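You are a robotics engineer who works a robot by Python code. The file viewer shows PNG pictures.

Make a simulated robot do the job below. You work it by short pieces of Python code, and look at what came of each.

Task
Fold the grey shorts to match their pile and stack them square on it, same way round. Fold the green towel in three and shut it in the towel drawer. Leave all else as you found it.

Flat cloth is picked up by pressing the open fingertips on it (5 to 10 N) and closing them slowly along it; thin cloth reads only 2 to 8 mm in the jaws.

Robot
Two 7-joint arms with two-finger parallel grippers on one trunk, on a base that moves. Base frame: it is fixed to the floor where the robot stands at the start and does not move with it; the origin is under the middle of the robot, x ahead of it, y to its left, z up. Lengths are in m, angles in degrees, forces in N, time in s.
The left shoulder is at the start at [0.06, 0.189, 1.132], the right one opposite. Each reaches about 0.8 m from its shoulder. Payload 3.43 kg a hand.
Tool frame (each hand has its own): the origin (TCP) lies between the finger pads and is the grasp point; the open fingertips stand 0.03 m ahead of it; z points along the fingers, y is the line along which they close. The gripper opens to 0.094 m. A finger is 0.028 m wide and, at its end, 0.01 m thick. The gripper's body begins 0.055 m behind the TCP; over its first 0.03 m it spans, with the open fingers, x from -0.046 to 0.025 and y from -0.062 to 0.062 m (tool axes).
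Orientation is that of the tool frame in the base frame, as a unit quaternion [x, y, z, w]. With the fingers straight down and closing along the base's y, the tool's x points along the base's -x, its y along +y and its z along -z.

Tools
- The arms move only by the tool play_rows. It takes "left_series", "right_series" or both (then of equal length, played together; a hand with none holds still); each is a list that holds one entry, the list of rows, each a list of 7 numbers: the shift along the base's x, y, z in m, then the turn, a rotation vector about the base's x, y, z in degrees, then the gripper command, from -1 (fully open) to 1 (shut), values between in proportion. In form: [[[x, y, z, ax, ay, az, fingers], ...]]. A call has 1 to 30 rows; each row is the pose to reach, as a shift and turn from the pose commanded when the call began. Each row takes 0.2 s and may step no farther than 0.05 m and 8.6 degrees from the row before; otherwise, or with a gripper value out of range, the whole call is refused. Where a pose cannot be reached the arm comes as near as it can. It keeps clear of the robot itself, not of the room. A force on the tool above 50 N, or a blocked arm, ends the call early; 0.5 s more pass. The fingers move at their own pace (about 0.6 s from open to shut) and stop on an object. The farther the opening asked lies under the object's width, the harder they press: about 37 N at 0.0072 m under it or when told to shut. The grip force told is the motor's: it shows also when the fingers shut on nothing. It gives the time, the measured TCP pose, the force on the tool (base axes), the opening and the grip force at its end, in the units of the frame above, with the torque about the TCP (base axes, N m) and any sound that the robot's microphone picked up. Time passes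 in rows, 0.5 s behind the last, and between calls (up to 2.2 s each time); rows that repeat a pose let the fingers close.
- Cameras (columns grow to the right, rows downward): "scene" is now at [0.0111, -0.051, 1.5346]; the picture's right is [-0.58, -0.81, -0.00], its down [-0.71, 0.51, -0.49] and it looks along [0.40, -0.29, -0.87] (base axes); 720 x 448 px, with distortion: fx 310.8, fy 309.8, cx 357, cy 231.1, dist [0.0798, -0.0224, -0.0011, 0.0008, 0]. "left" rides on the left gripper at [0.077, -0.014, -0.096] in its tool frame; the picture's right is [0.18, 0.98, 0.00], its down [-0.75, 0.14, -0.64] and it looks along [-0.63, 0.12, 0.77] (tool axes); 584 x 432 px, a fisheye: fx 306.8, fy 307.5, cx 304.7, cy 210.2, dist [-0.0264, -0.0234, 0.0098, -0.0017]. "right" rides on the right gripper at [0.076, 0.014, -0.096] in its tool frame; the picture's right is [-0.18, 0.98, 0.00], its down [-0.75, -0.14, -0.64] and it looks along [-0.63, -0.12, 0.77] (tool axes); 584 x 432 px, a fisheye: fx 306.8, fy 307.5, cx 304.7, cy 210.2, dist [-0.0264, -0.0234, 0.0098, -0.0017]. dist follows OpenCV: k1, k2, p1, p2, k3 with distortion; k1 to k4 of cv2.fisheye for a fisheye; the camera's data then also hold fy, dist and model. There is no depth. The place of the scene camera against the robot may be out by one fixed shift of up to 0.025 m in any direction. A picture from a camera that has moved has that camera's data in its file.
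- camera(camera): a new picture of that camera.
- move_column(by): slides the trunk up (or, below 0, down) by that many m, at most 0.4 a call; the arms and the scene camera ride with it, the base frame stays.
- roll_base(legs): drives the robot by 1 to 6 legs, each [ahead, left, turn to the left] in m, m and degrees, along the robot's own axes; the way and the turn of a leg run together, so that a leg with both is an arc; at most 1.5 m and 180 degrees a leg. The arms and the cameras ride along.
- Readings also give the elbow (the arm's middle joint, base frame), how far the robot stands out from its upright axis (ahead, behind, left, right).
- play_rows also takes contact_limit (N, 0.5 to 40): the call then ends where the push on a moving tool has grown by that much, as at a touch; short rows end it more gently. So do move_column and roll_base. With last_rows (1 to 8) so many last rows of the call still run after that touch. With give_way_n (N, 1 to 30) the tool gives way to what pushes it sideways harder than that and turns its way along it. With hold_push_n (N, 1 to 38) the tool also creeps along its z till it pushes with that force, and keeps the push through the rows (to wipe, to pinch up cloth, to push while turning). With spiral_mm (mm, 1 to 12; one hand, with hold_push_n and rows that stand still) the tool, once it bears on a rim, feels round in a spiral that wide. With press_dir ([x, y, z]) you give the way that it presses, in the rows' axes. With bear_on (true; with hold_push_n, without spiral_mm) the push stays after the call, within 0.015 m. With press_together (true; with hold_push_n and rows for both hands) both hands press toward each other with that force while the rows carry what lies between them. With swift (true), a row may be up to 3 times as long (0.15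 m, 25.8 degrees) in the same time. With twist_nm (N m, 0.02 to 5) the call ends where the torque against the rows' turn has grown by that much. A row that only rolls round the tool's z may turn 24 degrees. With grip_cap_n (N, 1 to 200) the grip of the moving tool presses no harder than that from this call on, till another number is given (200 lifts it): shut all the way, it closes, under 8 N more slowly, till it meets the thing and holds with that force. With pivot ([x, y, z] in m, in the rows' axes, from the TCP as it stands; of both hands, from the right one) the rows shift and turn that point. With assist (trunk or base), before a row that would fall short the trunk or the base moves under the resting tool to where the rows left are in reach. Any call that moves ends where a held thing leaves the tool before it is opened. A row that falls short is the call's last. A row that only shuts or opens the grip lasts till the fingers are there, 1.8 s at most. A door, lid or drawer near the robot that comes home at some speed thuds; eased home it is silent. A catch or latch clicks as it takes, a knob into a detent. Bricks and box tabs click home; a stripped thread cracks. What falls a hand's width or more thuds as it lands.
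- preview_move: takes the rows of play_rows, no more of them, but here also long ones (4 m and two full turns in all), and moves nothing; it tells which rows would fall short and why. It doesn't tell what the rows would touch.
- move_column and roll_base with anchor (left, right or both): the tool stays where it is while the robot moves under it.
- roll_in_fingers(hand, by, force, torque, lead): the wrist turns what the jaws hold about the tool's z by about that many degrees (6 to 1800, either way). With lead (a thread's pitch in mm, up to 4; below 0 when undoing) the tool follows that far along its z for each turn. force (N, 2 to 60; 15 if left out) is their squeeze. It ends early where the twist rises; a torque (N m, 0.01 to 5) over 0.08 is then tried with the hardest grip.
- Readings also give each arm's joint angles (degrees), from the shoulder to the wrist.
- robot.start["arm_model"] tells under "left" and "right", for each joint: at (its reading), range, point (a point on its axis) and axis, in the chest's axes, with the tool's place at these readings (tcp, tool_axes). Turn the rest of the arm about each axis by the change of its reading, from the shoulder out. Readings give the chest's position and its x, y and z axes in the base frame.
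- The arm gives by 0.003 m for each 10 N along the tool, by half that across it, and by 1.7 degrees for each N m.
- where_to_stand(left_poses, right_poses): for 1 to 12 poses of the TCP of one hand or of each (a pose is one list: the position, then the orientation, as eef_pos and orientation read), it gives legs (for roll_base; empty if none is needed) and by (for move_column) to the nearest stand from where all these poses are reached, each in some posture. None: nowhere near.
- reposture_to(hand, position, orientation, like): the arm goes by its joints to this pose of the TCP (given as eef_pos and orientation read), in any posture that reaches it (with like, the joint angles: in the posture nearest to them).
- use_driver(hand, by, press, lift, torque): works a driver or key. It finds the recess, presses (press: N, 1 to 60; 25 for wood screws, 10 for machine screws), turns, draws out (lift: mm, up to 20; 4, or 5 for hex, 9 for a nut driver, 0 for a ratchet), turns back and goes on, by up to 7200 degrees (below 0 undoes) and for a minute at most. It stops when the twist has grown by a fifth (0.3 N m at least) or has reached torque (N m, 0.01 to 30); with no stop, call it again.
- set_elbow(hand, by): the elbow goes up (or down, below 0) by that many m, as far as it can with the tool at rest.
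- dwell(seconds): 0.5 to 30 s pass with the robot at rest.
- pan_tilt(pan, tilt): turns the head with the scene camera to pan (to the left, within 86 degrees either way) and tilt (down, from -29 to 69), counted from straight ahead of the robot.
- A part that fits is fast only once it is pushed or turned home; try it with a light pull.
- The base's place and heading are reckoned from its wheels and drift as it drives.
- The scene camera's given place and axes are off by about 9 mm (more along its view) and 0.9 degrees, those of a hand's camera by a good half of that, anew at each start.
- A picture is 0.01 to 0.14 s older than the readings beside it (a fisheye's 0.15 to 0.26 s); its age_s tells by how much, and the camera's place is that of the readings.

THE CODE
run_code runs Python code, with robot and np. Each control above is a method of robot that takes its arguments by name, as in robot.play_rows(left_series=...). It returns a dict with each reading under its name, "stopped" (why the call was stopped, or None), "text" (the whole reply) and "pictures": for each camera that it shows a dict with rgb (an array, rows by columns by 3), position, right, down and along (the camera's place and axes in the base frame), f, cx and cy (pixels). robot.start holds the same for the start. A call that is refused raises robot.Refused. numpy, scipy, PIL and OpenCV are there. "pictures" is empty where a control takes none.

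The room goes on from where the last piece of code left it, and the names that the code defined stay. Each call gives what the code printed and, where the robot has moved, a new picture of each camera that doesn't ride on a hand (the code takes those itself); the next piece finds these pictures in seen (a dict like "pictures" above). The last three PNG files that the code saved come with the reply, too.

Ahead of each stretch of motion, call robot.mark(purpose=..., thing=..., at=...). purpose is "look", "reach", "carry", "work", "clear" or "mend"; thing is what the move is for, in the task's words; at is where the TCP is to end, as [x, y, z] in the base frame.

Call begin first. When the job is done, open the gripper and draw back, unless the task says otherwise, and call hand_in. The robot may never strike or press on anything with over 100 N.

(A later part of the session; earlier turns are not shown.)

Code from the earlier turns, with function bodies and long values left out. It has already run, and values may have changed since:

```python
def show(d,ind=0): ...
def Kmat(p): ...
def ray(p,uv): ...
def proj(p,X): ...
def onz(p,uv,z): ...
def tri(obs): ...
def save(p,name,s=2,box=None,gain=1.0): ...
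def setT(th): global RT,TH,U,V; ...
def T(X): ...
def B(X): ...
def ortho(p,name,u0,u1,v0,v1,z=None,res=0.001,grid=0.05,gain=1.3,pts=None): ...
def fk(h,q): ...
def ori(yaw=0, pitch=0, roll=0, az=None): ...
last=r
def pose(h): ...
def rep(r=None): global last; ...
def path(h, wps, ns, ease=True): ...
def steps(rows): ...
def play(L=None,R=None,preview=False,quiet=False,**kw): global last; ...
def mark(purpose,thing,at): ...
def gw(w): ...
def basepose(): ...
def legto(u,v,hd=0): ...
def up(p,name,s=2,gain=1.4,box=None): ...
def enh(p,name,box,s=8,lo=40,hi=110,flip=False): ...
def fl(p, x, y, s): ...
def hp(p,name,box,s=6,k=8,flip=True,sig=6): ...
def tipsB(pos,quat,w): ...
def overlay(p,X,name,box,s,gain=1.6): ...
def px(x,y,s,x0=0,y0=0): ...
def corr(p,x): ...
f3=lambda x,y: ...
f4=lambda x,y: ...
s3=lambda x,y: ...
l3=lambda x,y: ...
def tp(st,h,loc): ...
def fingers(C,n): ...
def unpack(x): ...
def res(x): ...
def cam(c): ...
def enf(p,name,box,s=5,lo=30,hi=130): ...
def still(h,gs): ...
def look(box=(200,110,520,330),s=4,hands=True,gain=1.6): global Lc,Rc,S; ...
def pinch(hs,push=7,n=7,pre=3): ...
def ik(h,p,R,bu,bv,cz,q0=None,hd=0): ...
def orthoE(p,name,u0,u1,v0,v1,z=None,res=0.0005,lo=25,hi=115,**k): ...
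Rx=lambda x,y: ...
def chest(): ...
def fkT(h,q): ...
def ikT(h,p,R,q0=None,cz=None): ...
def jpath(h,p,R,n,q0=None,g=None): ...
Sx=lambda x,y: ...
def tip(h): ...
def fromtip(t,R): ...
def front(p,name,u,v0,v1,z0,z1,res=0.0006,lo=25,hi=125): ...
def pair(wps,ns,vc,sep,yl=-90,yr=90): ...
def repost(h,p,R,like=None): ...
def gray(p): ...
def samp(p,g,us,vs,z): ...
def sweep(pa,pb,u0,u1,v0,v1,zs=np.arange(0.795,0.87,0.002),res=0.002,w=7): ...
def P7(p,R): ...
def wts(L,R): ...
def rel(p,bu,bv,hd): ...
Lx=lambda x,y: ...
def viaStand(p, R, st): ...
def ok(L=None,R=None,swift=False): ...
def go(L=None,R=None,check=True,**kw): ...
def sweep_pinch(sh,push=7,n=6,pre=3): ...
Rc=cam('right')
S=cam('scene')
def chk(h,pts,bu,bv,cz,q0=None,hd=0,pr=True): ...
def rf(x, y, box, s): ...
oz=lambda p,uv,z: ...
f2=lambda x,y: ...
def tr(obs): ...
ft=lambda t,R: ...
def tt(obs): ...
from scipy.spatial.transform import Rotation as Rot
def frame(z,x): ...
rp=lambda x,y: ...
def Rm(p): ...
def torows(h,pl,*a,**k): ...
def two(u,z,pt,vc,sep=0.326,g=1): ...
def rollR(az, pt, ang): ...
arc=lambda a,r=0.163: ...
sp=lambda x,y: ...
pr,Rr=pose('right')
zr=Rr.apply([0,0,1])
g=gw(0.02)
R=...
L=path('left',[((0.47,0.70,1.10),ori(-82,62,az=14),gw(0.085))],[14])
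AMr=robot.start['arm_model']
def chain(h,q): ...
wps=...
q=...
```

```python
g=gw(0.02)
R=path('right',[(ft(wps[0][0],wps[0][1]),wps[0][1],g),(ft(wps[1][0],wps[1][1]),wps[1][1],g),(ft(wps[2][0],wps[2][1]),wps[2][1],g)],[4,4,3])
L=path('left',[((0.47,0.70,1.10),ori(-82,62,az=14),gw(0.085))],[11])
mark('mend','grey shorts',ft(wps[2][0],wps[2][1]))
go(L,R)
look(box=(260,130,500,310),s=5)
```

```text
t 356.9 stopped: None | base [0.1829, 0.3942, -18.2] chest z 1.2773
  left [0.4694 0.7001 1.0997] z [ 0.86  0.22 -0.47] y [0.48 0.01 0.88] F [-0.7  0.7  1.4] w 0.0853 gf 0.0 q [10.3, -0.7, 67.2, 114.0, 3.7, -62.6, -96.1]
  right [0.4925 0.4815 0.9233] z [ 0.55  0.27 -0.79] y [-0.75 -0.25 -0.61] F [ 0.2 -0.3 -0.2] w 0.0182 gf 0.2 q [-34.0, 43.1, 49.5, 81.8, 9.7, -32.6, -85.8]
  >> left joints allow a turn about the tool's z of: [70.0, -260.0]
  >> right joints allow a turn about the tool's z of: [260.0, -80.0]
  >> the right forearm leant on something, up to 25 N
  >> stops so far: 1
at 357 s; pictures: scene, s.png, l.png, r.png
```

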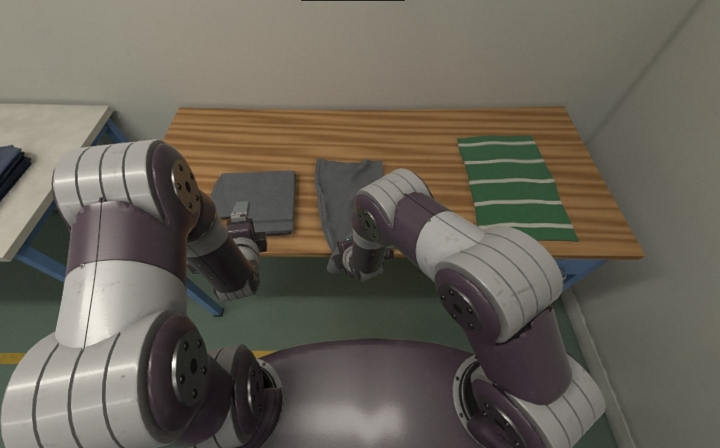

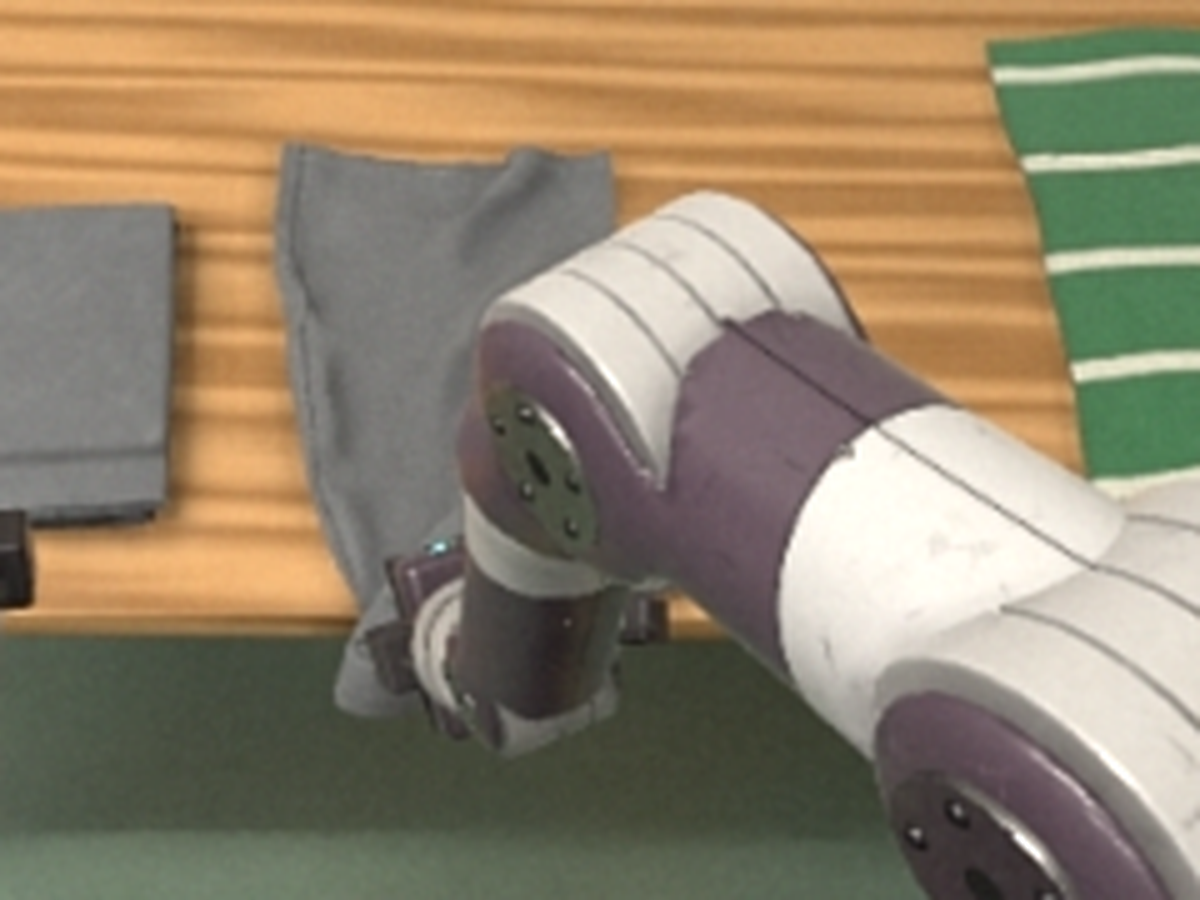

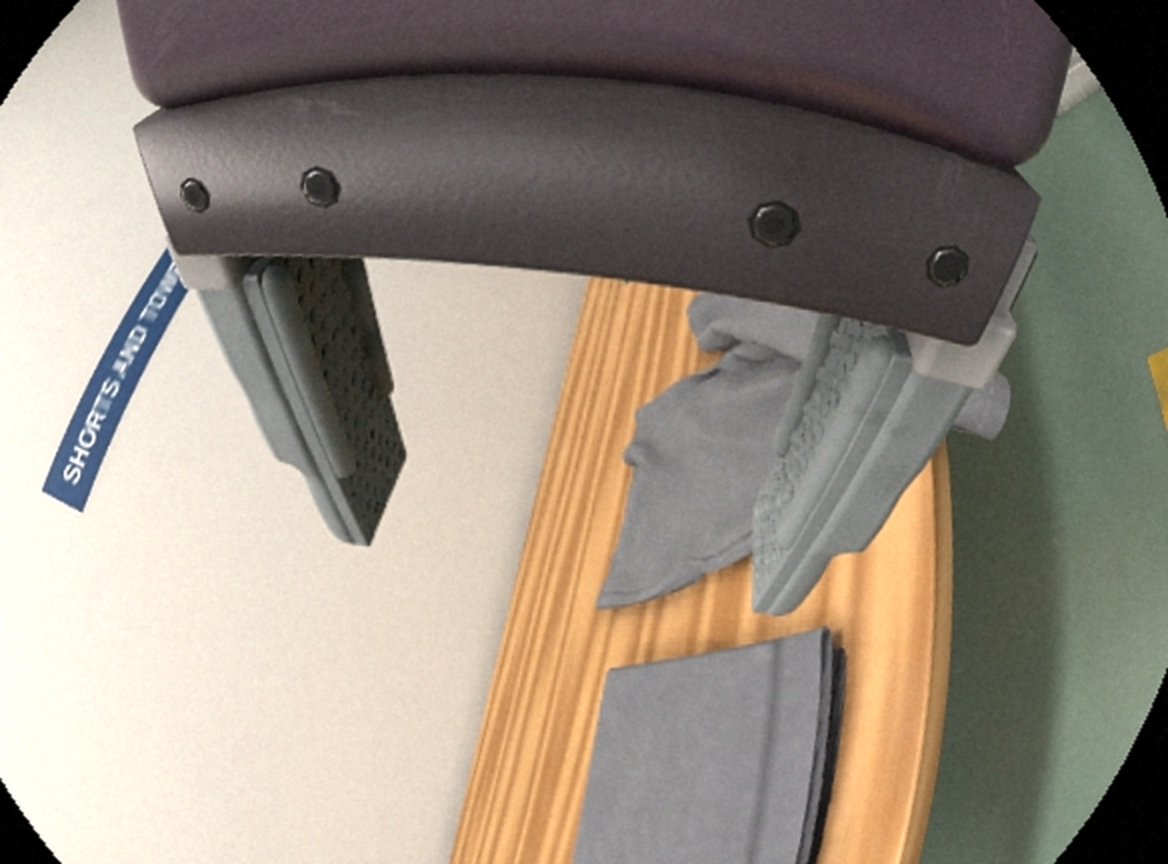

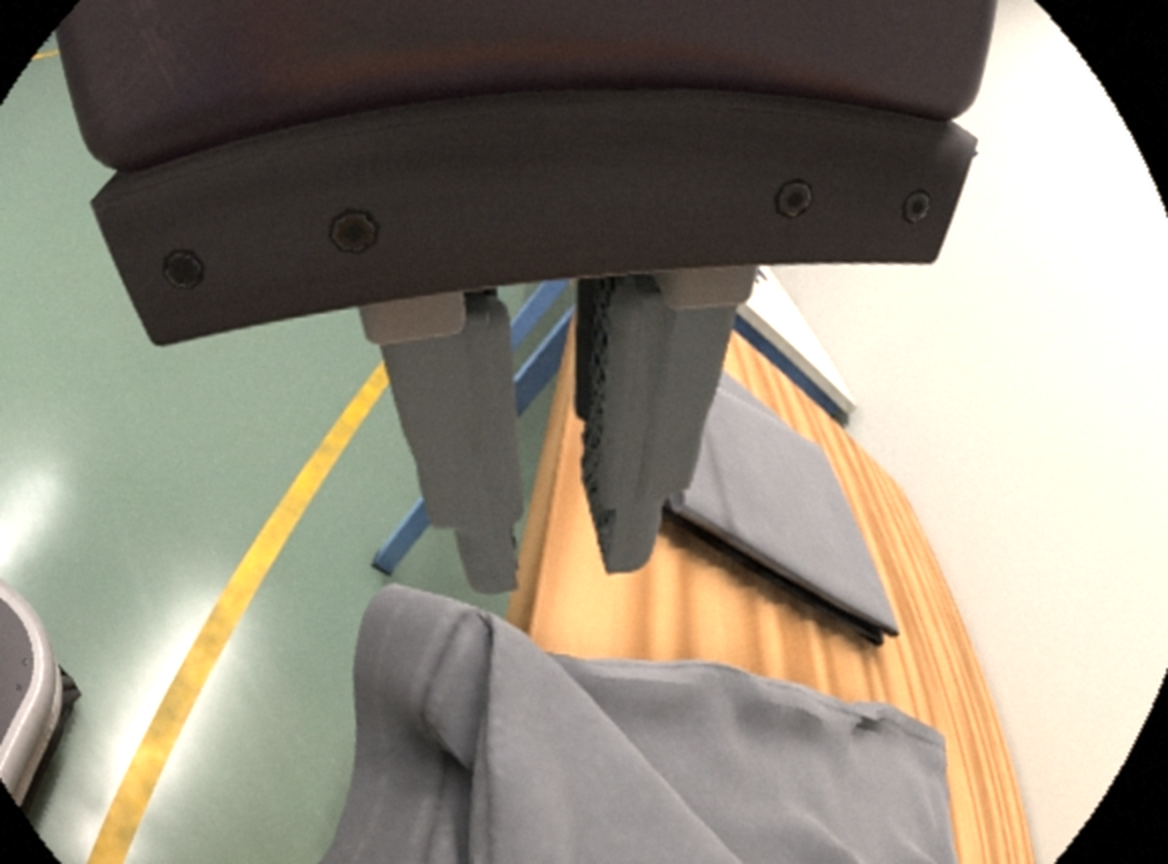

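```python
R=jpath('right',np.array([0.375,0.16,1.08]),ori(34),14,q0=np.array([20,20,25,110,0,20,-54.]),g=gw(0.055))
print(np.round([r[0] for r in R][::2],3))
mark('reach','grey shorts',(0.671,0.151,0.84))
go(None,R)
rep(robot.move_column(by=-0.125))
rep(robot.roll_base(legs=[legto(0.36,0.435,0)]))
print(basepose())
look(box=(240,130,560,350),s=4)
```

```text
jpath right [ 18.  13.  28. 122.   0.  18. -52.] 0.0
[[0.501 0.456 0.933]
 [0.51  0.403 0.953]
 [0.508 0.35  0.975]
 [0.495 0.298 0.998]
 [0.471 0.249 1.021]
 [0.438 0.207 1.045]
 [0.398 0.173 1.068]]
t 360.3 stopped: None | base [0.1828, 0.3942, -18.2] chest z 1.2771
  left [0.4692 0.6991 1.0999] z [ 0.86  0.22 -0.47] y [0.48 0.01 0.88] F [-0.5  0.3  1.3] w 0.0853 gf 0.1 q [10.3, -0.5, 67.2, 113.8, 3.6, -62.5, -96.1]
  right [0.3747 0.1592 1.0802] z [ 0.  0. -1.] y [-0.55  0.83  0.  ] F [ 0.  -0.3  0. ] w 0.0553 gf 0.0 q [17.7, 14.3, 24.3, 124.0, 0.9, 17.2, -51.9]
  >> right joints allow a turn about the tool's z of: [220.0, -120.0]
  >> stops so far: 1
t 362.3 stopped: None | base [0.1828, 0.3942, -18.2] chest z 1.1529
  left [0.4696 0.699  0.9754] z [ 0.86  0.22 -0.47] y [0.48 0.01 0.88] F [-0.6  0.6  1.1] w 0.0853 gf 0.1 q [10.2, 0.9, 65.6, 114.8, 3.7, -63.4, -96.0]
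  right [0.3753 0.1586 0.9554] z [ 0.  0. -1.] y [-0.55  0.83  0.  ] F [-0.4 -0.3  0. ] w 0.0553 gf 0.1 q [17.7, 13.6, 25.7, 122.9, 0.4, 17.7, -51.5]
  >> stops so far: 1
t 364.5 stopped: None | base [0.4747, 0.2935, -18.4] chest z 1.1528
  left [0.7782 0.7005 0.9757] z [ 0.86  0.22 -0.46] y [0.47 0.01 0.88] F [-0.3  0.4  0.7] w 0.0853 gf 0.1 q [10.4, 0.9, 66.0, 114.8, 3.5, -64.0, -95.9]
  right [0.684  0.1599 0.9562] z [ 0.  0. -1.] y [-0.55  0.83 -0.  ] F [-0.1 -0.7 -0.2] w 0.0553 gf 0.1 q [17.8, 13.5, 25.8, 123.2, 0.4, 17.5, -51.6]
  >> stops so far: 1
(array([0.3563, 0.4296]), np.float64(0.20000000000000284))
at 364 s; pictures: scene, s.png, l.png, r.png
```

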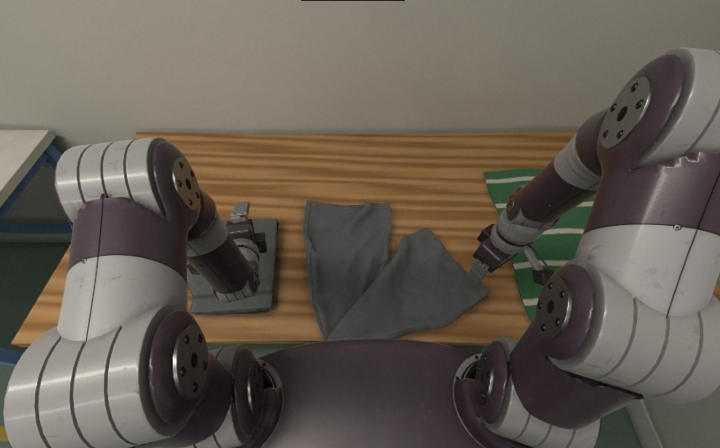

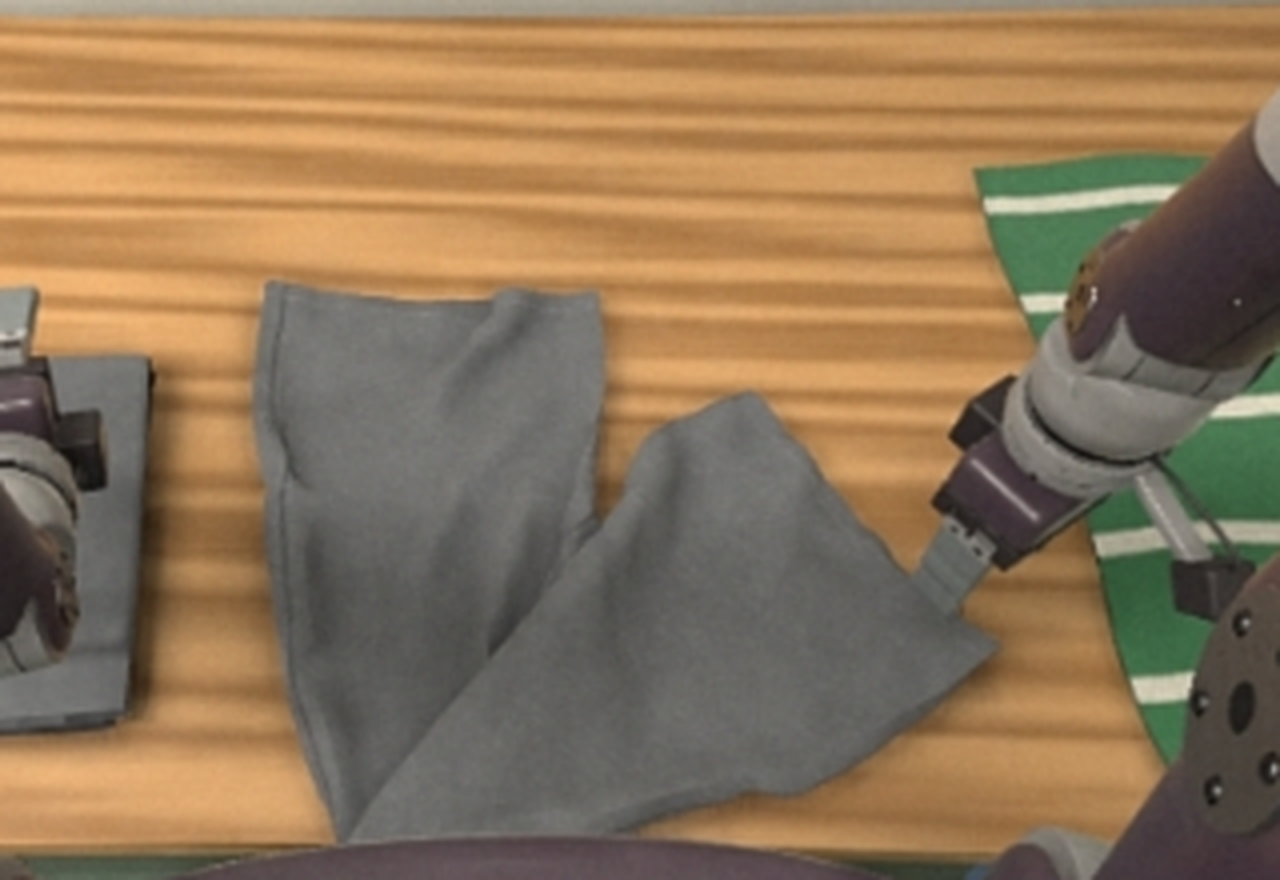

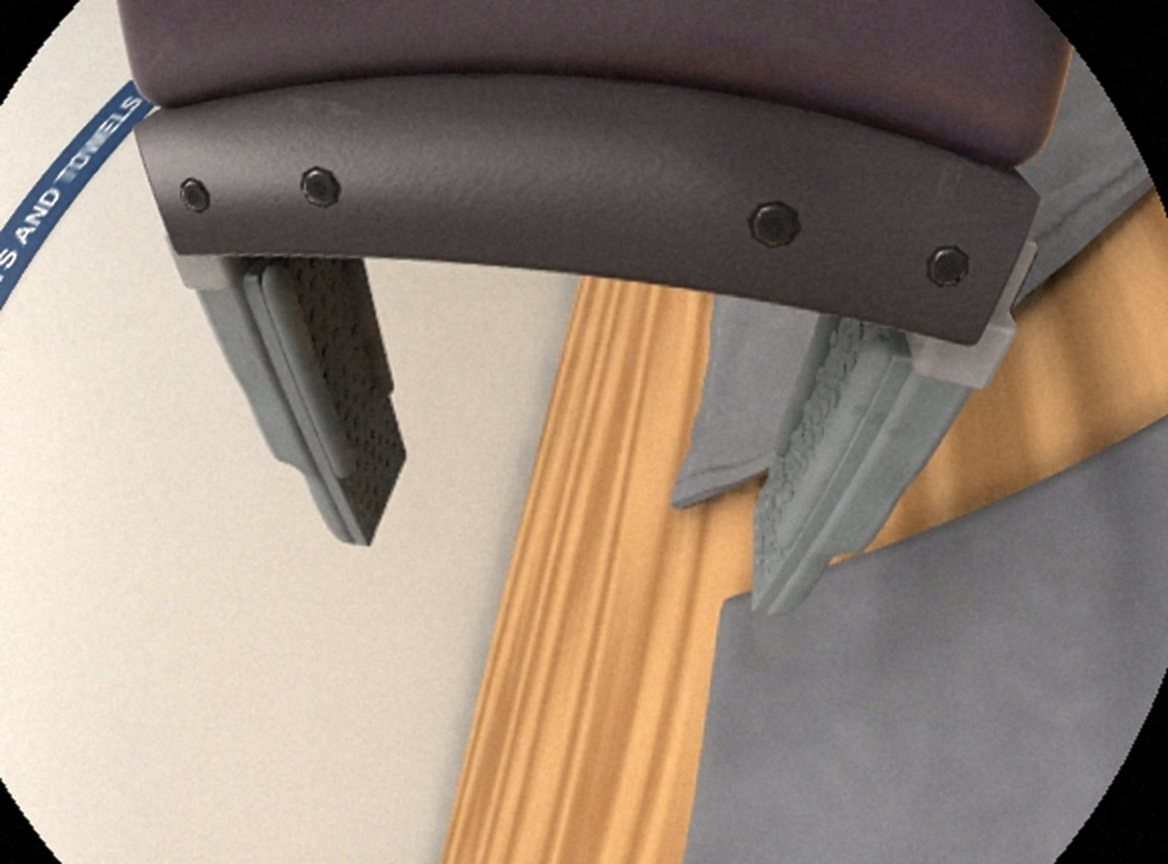

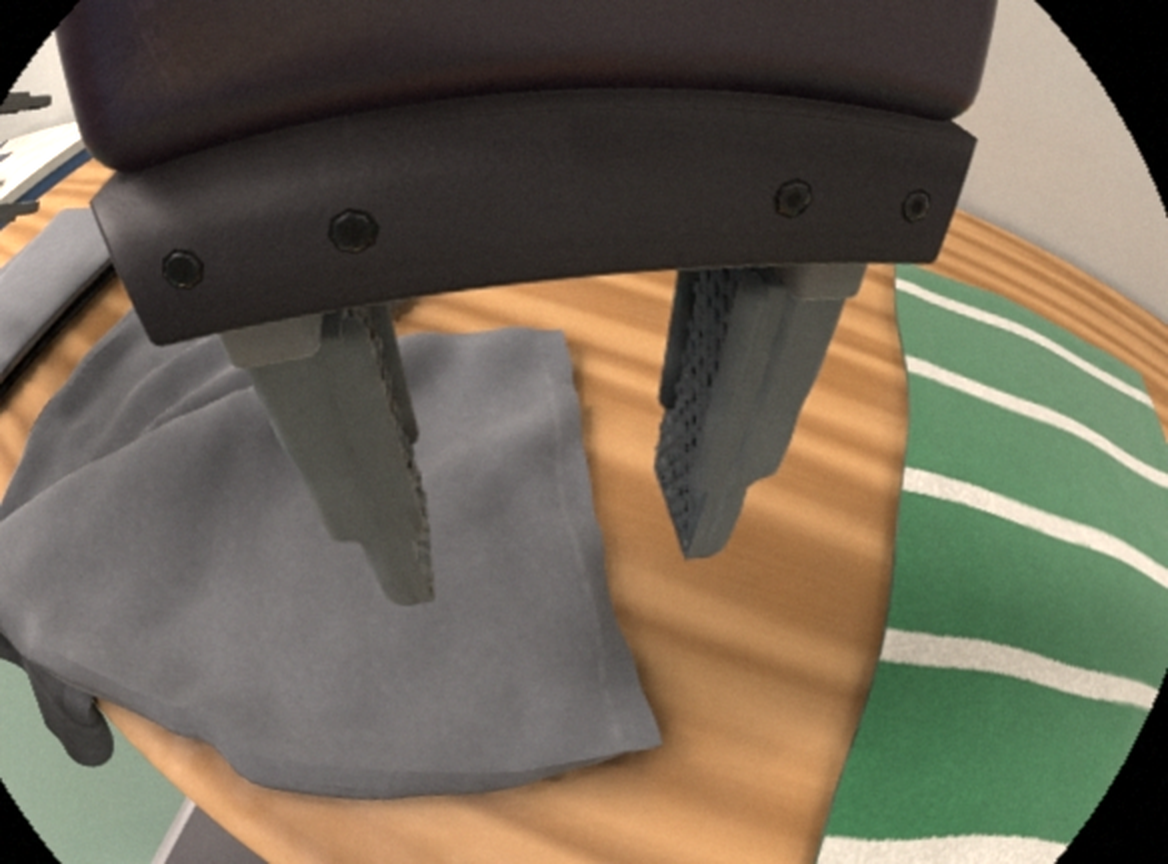

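```python
c=np.array(oz(Rc,f2(661,743),0.806)); e1=np.array(oz(Rc,f2(500,790),0.806)); e2=np.array(oz(Rc,f2(605,560),0.806))
c2=np.array(oz(S,(240+268/4,130+281/4),0.808)); print(c,e1,e2,c2,oz(S,(240+998/4,130+648/4),0.806))
d1=(e1-c)/np.linalg.norm(e1-c); d2=np.array([d1[1],-d1[0],0]); print(d1,d2)
yw=np.degrees(np.arctan2(-d1[0],d1[1])); pc=c+0.042*d1+0.02*d2; pc[2]=0.839; print(yw,pc)
mark('reach','grey shorts',pc)
R=path('right',[(pc+[0,0,0.03],ori(yw),gw(0.05)),(pc,ori(yw),gw(0.05))],[4,3])
go(None,R)
pinch(['right'],push=8,n=5,pre=3)
mark('work','grey shorts',(0.93,0.58,0.86))
R=path('right',[((0.70,0.17,0.92),ori(yw+5),1),((0.79,0.28,1.06),ori(55,5,az=8),1)],[4,6])
go(None,R)
look(box=(240,130,560,350),s=4)
```

```text
[0.676 0.11  0.806] [0.634 0.161 0.806] [0.747 0.162 0.806] [0.991 0.6   0.808] [0.678, 0.106, 0.806]
[-0.6357  0.7719  0.    ] [0.7719 0.6357 0.    ]
39.47245984834385 [0.6647 0.1551 0.839 ]
t 366.2 stopped: None | base [0.4745, 0.2934, -18.4] chest z 1.149
  left [0.7806 0.7004 0.9744] z [ 0.86  0.22 -0.47] y [0.48 0.01 0.88] F [-0.6  0.4  0.9] w 0.0853 gf 0.0 q [10.4, 1.6, 63.9, 116.3, 3.5, -64.1, -95.9]
  right [0.6667 0.1545 0.8377] z [-0.  0. -1.] y [-0.63  0.77  0.  ] F [-0.3 -0.4  0.7] w 0.0491 gf 0.2 q [20.0, 29.4, 38.6, 113.9, -1.4, -1.7, -57.7]
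  >> right joints allow a turn about the tool's z of: [360.0, -270.0]
  >> stops so far: 1
t 369.6 stopped: None | base [0.4746, 0.2934, -18.4] chest z 1.1488
  left [0.7805 0.7007 0.9744] z [ 0.86  0.22 -0.47] y [0.48 0.01 0.88] F [-0.7  0.5  0.9] w 0.0853 gf 0.1 q [10.4, 1.7, 63.9, 116.2, 3.5, -64.1, -96.0]
  right [0.6671 0.1552 0.8335] z [-0. -0. -1.] y [-0.63  0.77 -0.  ] F [-0.3 -0.3  8.5] w 0.0037 gf 37.3 q [19.7, 30.4, 38.6, 113.7, 3.5, -2.7, -62.5]
  >> right joints allow a turn about the tool's z of: [360.0, -270.0]
  >> stops so far: 1
t 372.2 stopped: None | base [0.4746, 0.2934, -18.4] chest z 1.1487
  left [0.7805 0.7005 0.9744] z [ 0.86  0.22 -0.47] y [0.48 0.01 0.88] F [-0.4 -0.   0.7] w 0.0853 gf 0.1 q [10.4, 1.6, 63.9, 116.3, 3.5, -64.1, -95.9]
  right [0.7889 0.2799 1.0585] z [ 0.08  0.01 -1.  ] y [-0.82  0.58 -0.06] F [-0.5 -0.4 -0.9] w 0.0036 gf 36.6 q [-5.2, 12.5, 14.8, 107.5, 0.5, 40.5, -49.9]
  >> right joints allow a turn about the tool's z of: [220.0, -120.0]
  >> stops so far: 1
at 372 s; pictures: scene, s.png, l.png, r.png
```

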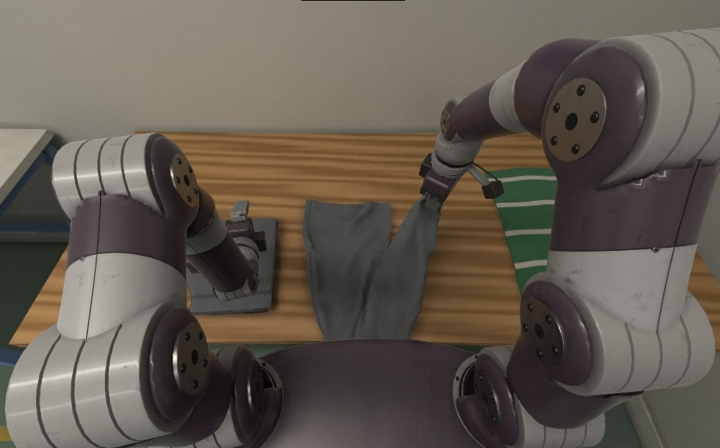

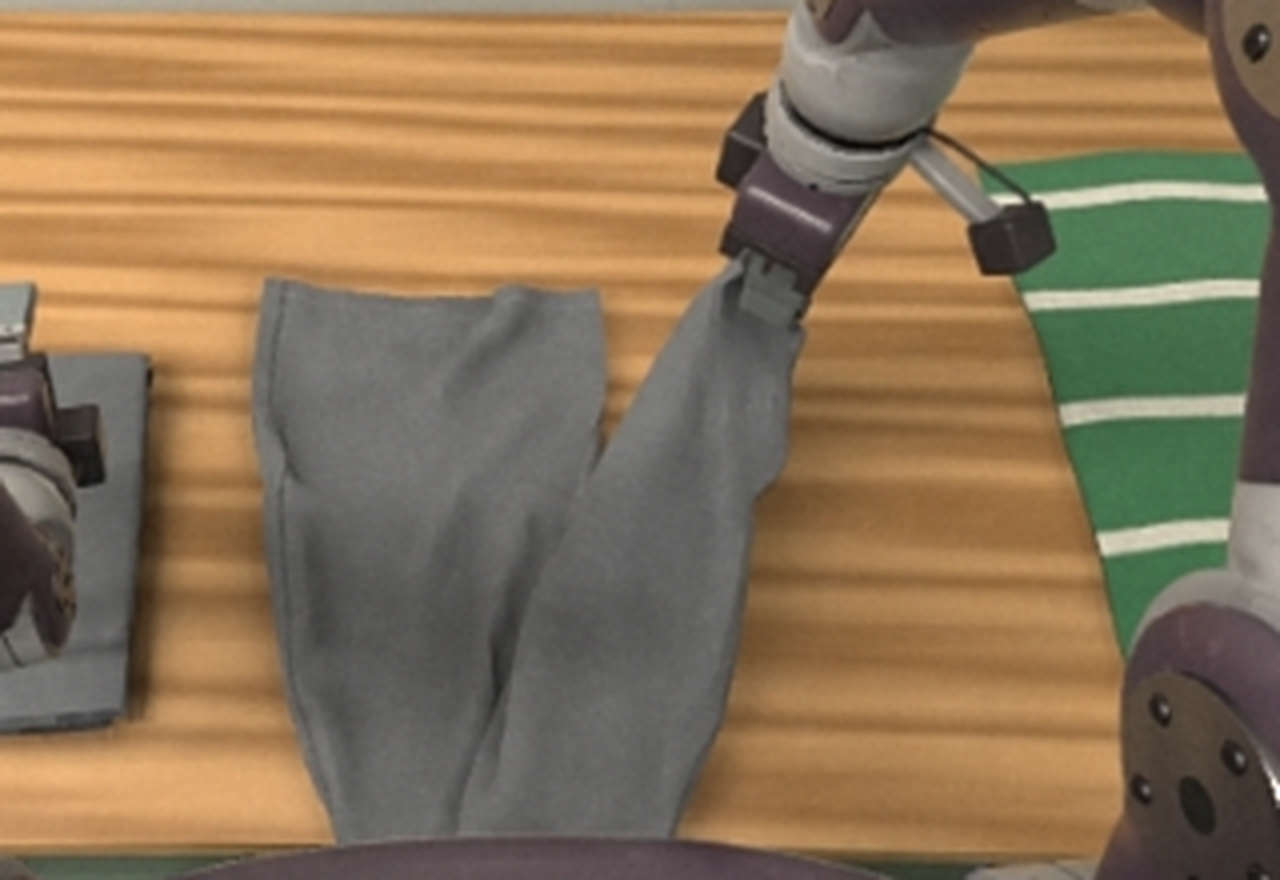

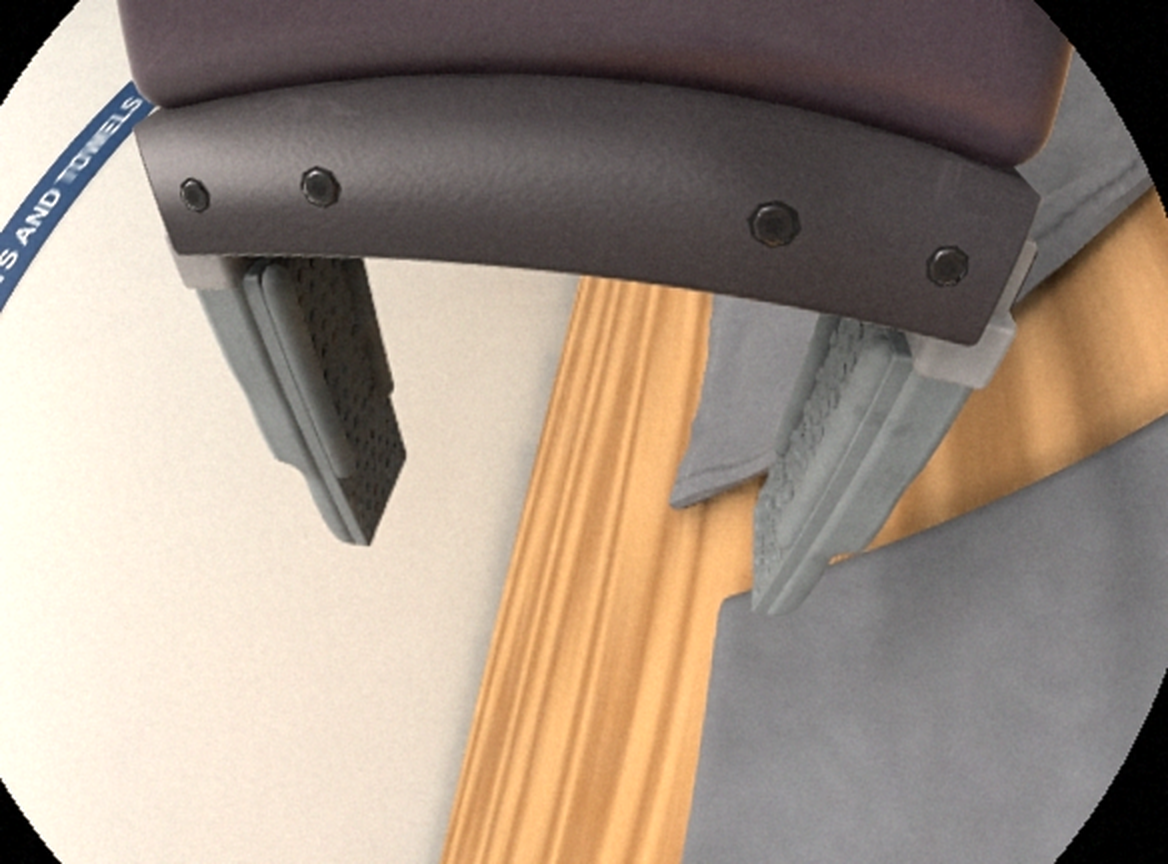

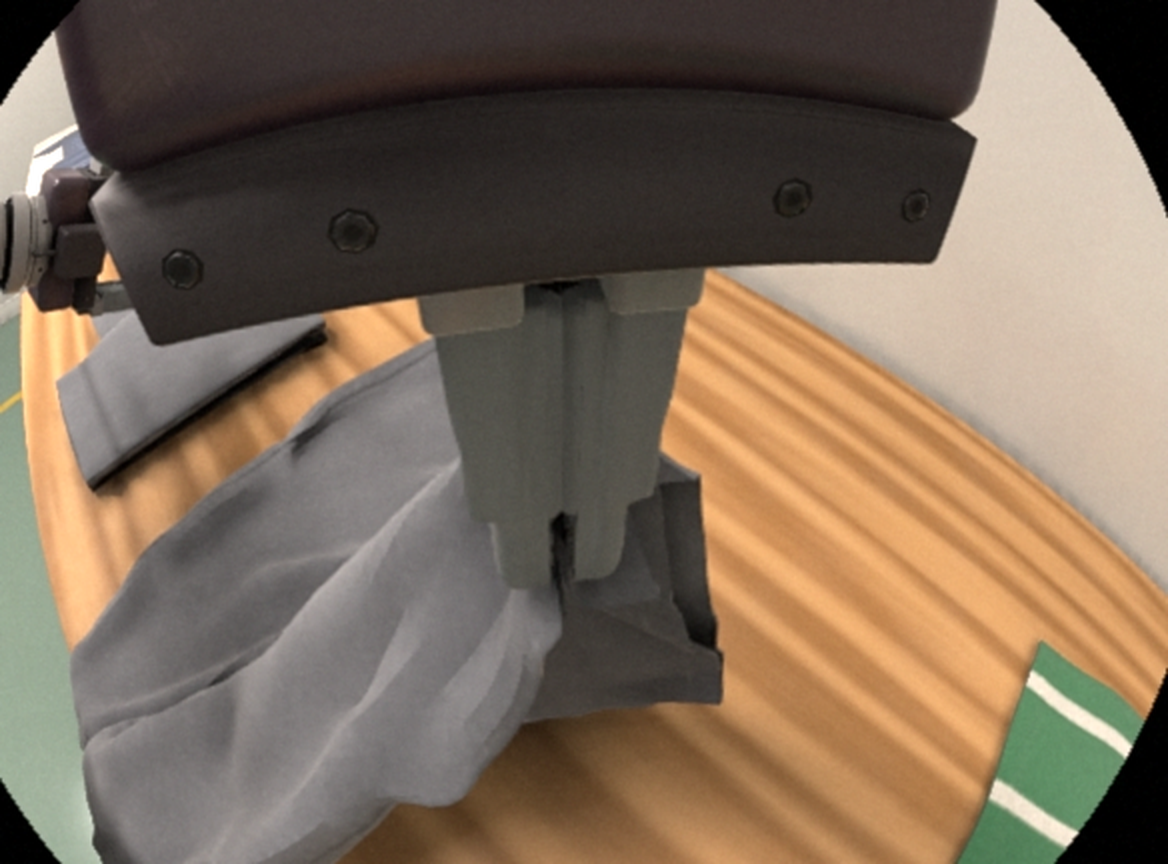

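```python
R3=ori(92,22,az=28)
R=path('right',[((0.83,0.44,1.06),ori(72,12,az=22),1),((0.885,0.565,0.97),ori(88,20,az=29),1),(ft((0.935,0.585,0.835),R3),R3,1)],[6,6,5])
L=path('left',[((0.76,0.79,1.0),ori(-72,62,az=24),gw(0.085))],[17])
go(L,R)
look(box=(240,130,560,350),s=4)
```

```text
t 378.3 stopped: None | base [0.4746, 0.2934, -18.4] chest z 1.149
  left [0.7604 0.7901 0.9999] z [ 0.8   0.36 -0.47] y [0.47 0.1  0.88] F [-0.6  0.3  0.8] w 0.0853 gf 0.0 q [27.8, -2.0, 59.1, 119.0, -4.0, -57.9, -95.5]
  right [0.9255 0.5803 0.8617] z [ 0.33  0.17 -0.93] y [-0.94 -0.01 -0.34] F [-0.7 -0.5 -0.1] w 0.0036 gf 36.8 q [-34.2, 67.0, 10.5, 55.6, -5.8, 25.0, -53.3]
  >> left joints allow a turn about the tool's z of: [70.0, -260.0]
  >> right joints allow a turn about the tool's z of: [220.0, -120.0]
  >> stops so far: 1
at 378 s; pictures: scene, s.png, l.png, r.png
```

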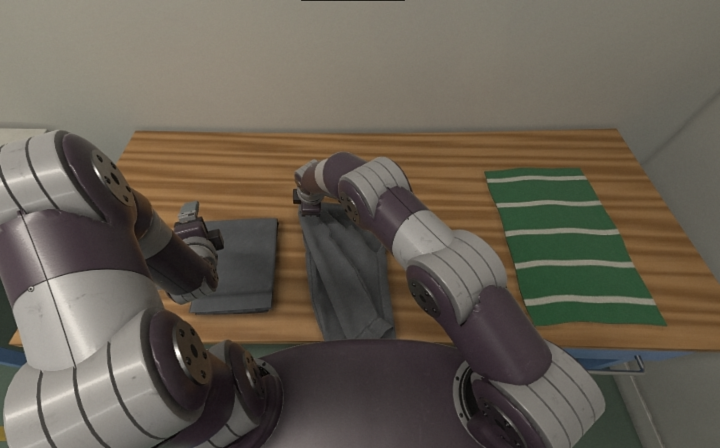

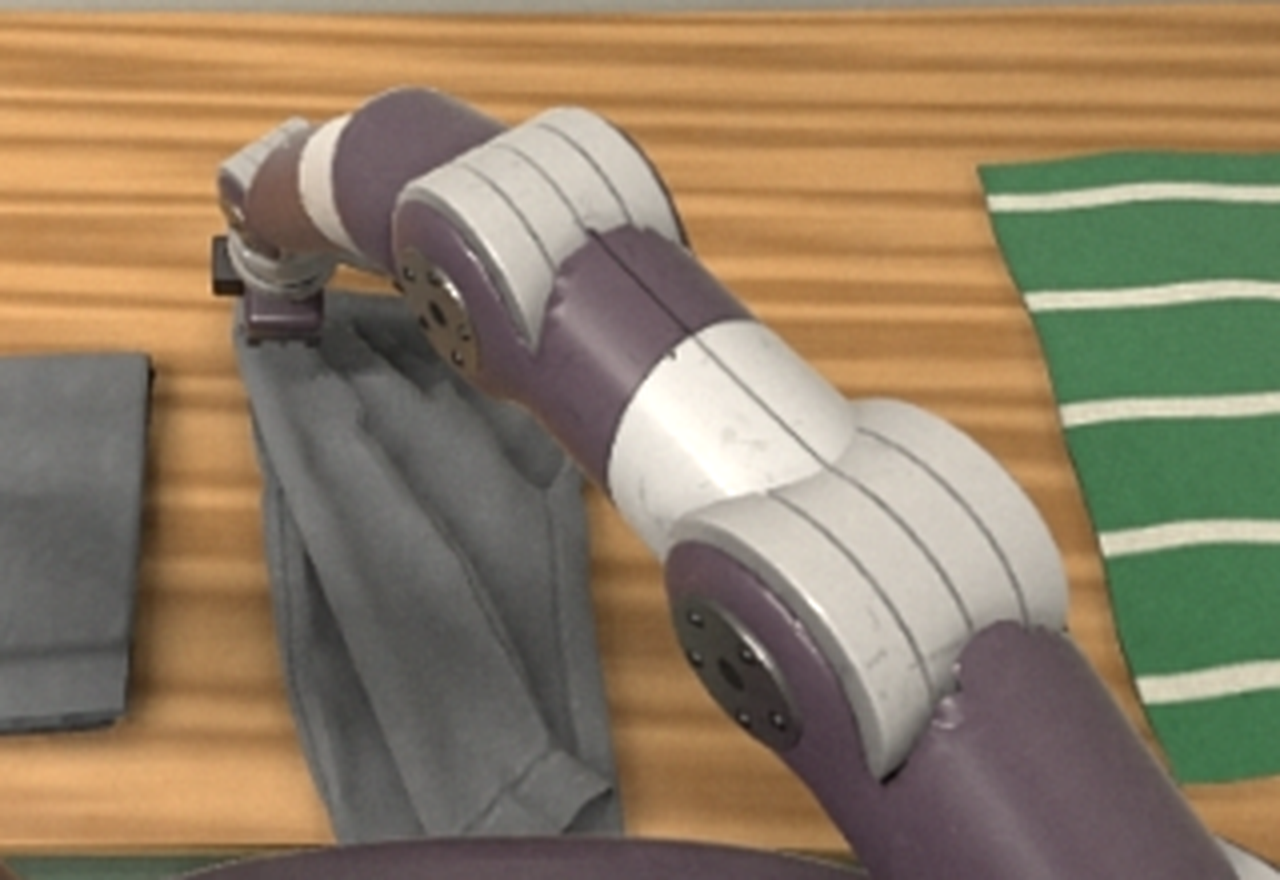

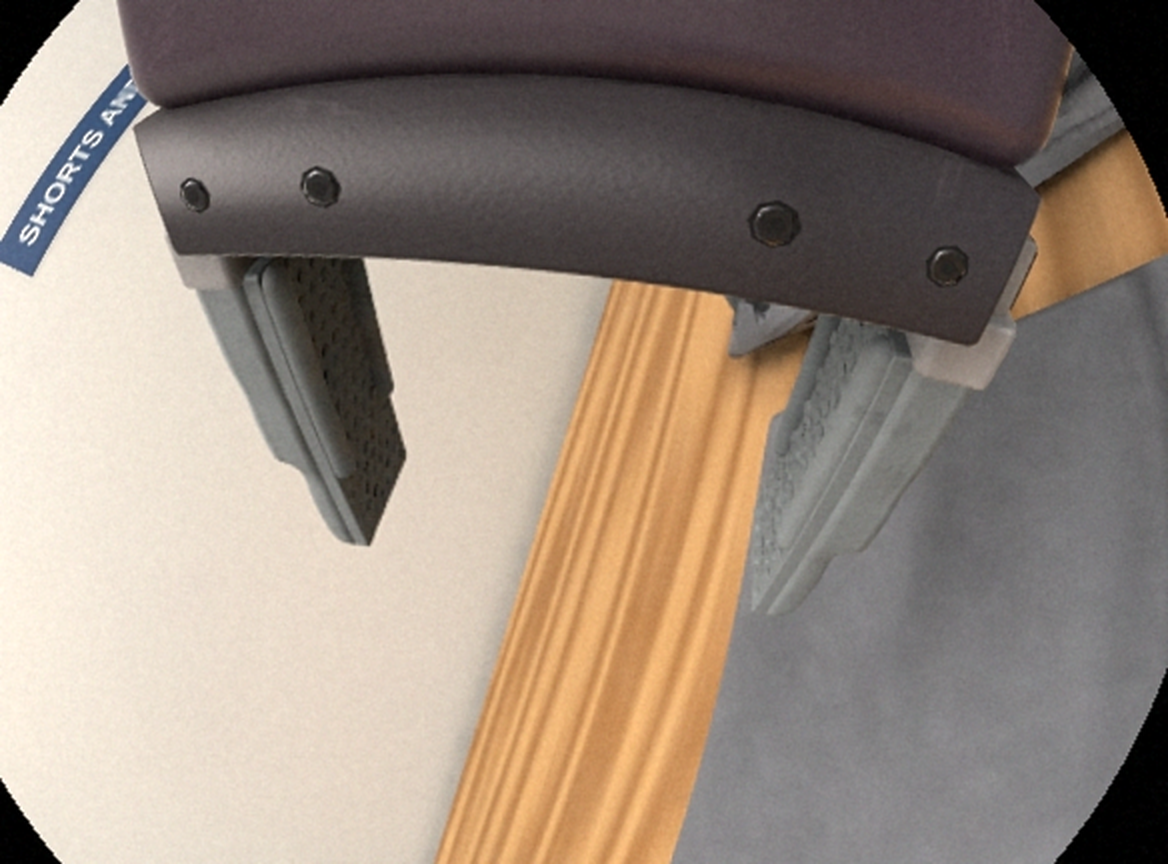

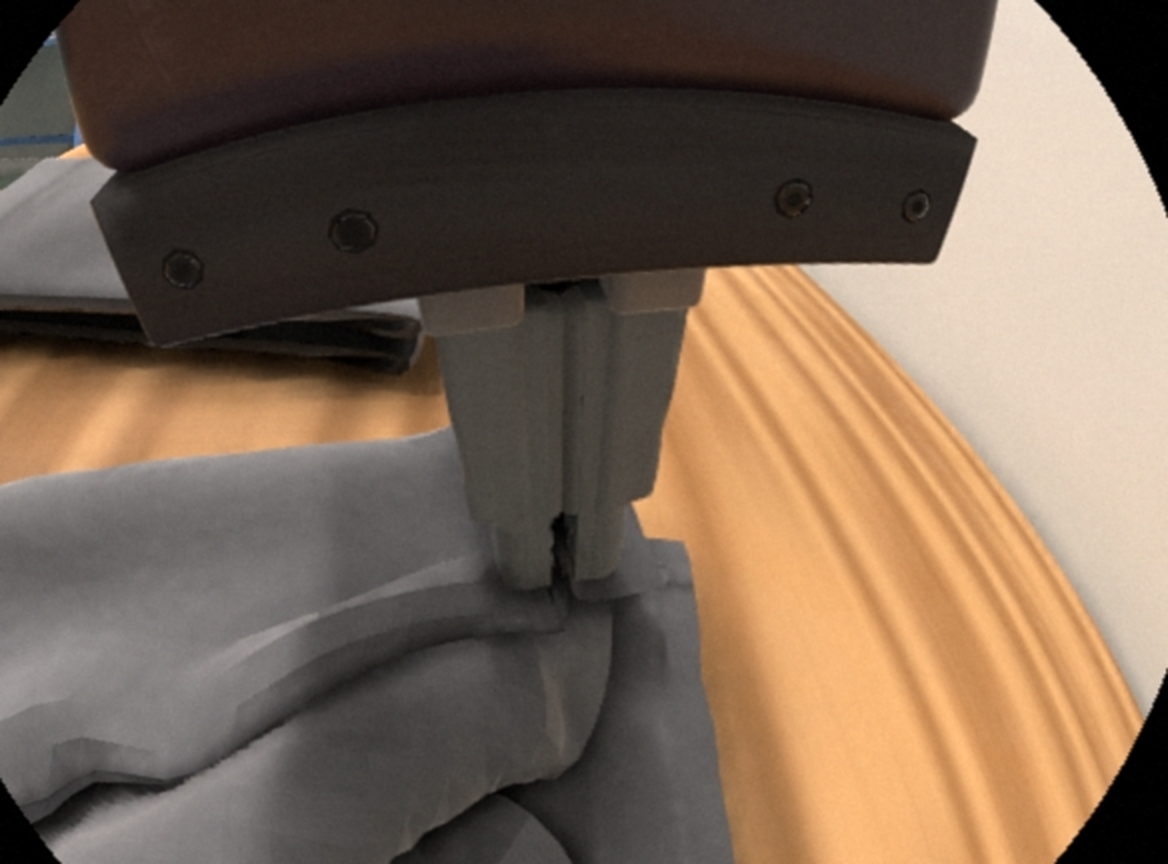

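```python
import inspect
look(box=(120,100,560,448),s=3)
print(basepose(), pose('left')[0], pose('right')[0])
```

```text
(array([0.3562, 0.4295]), np.float64(0.20000000000000284)) [0.7604 0.7901 0.9999] [0.9255 0.5803 0.8617]
at 378 s; pictures: s.png, l.png, r.png
```

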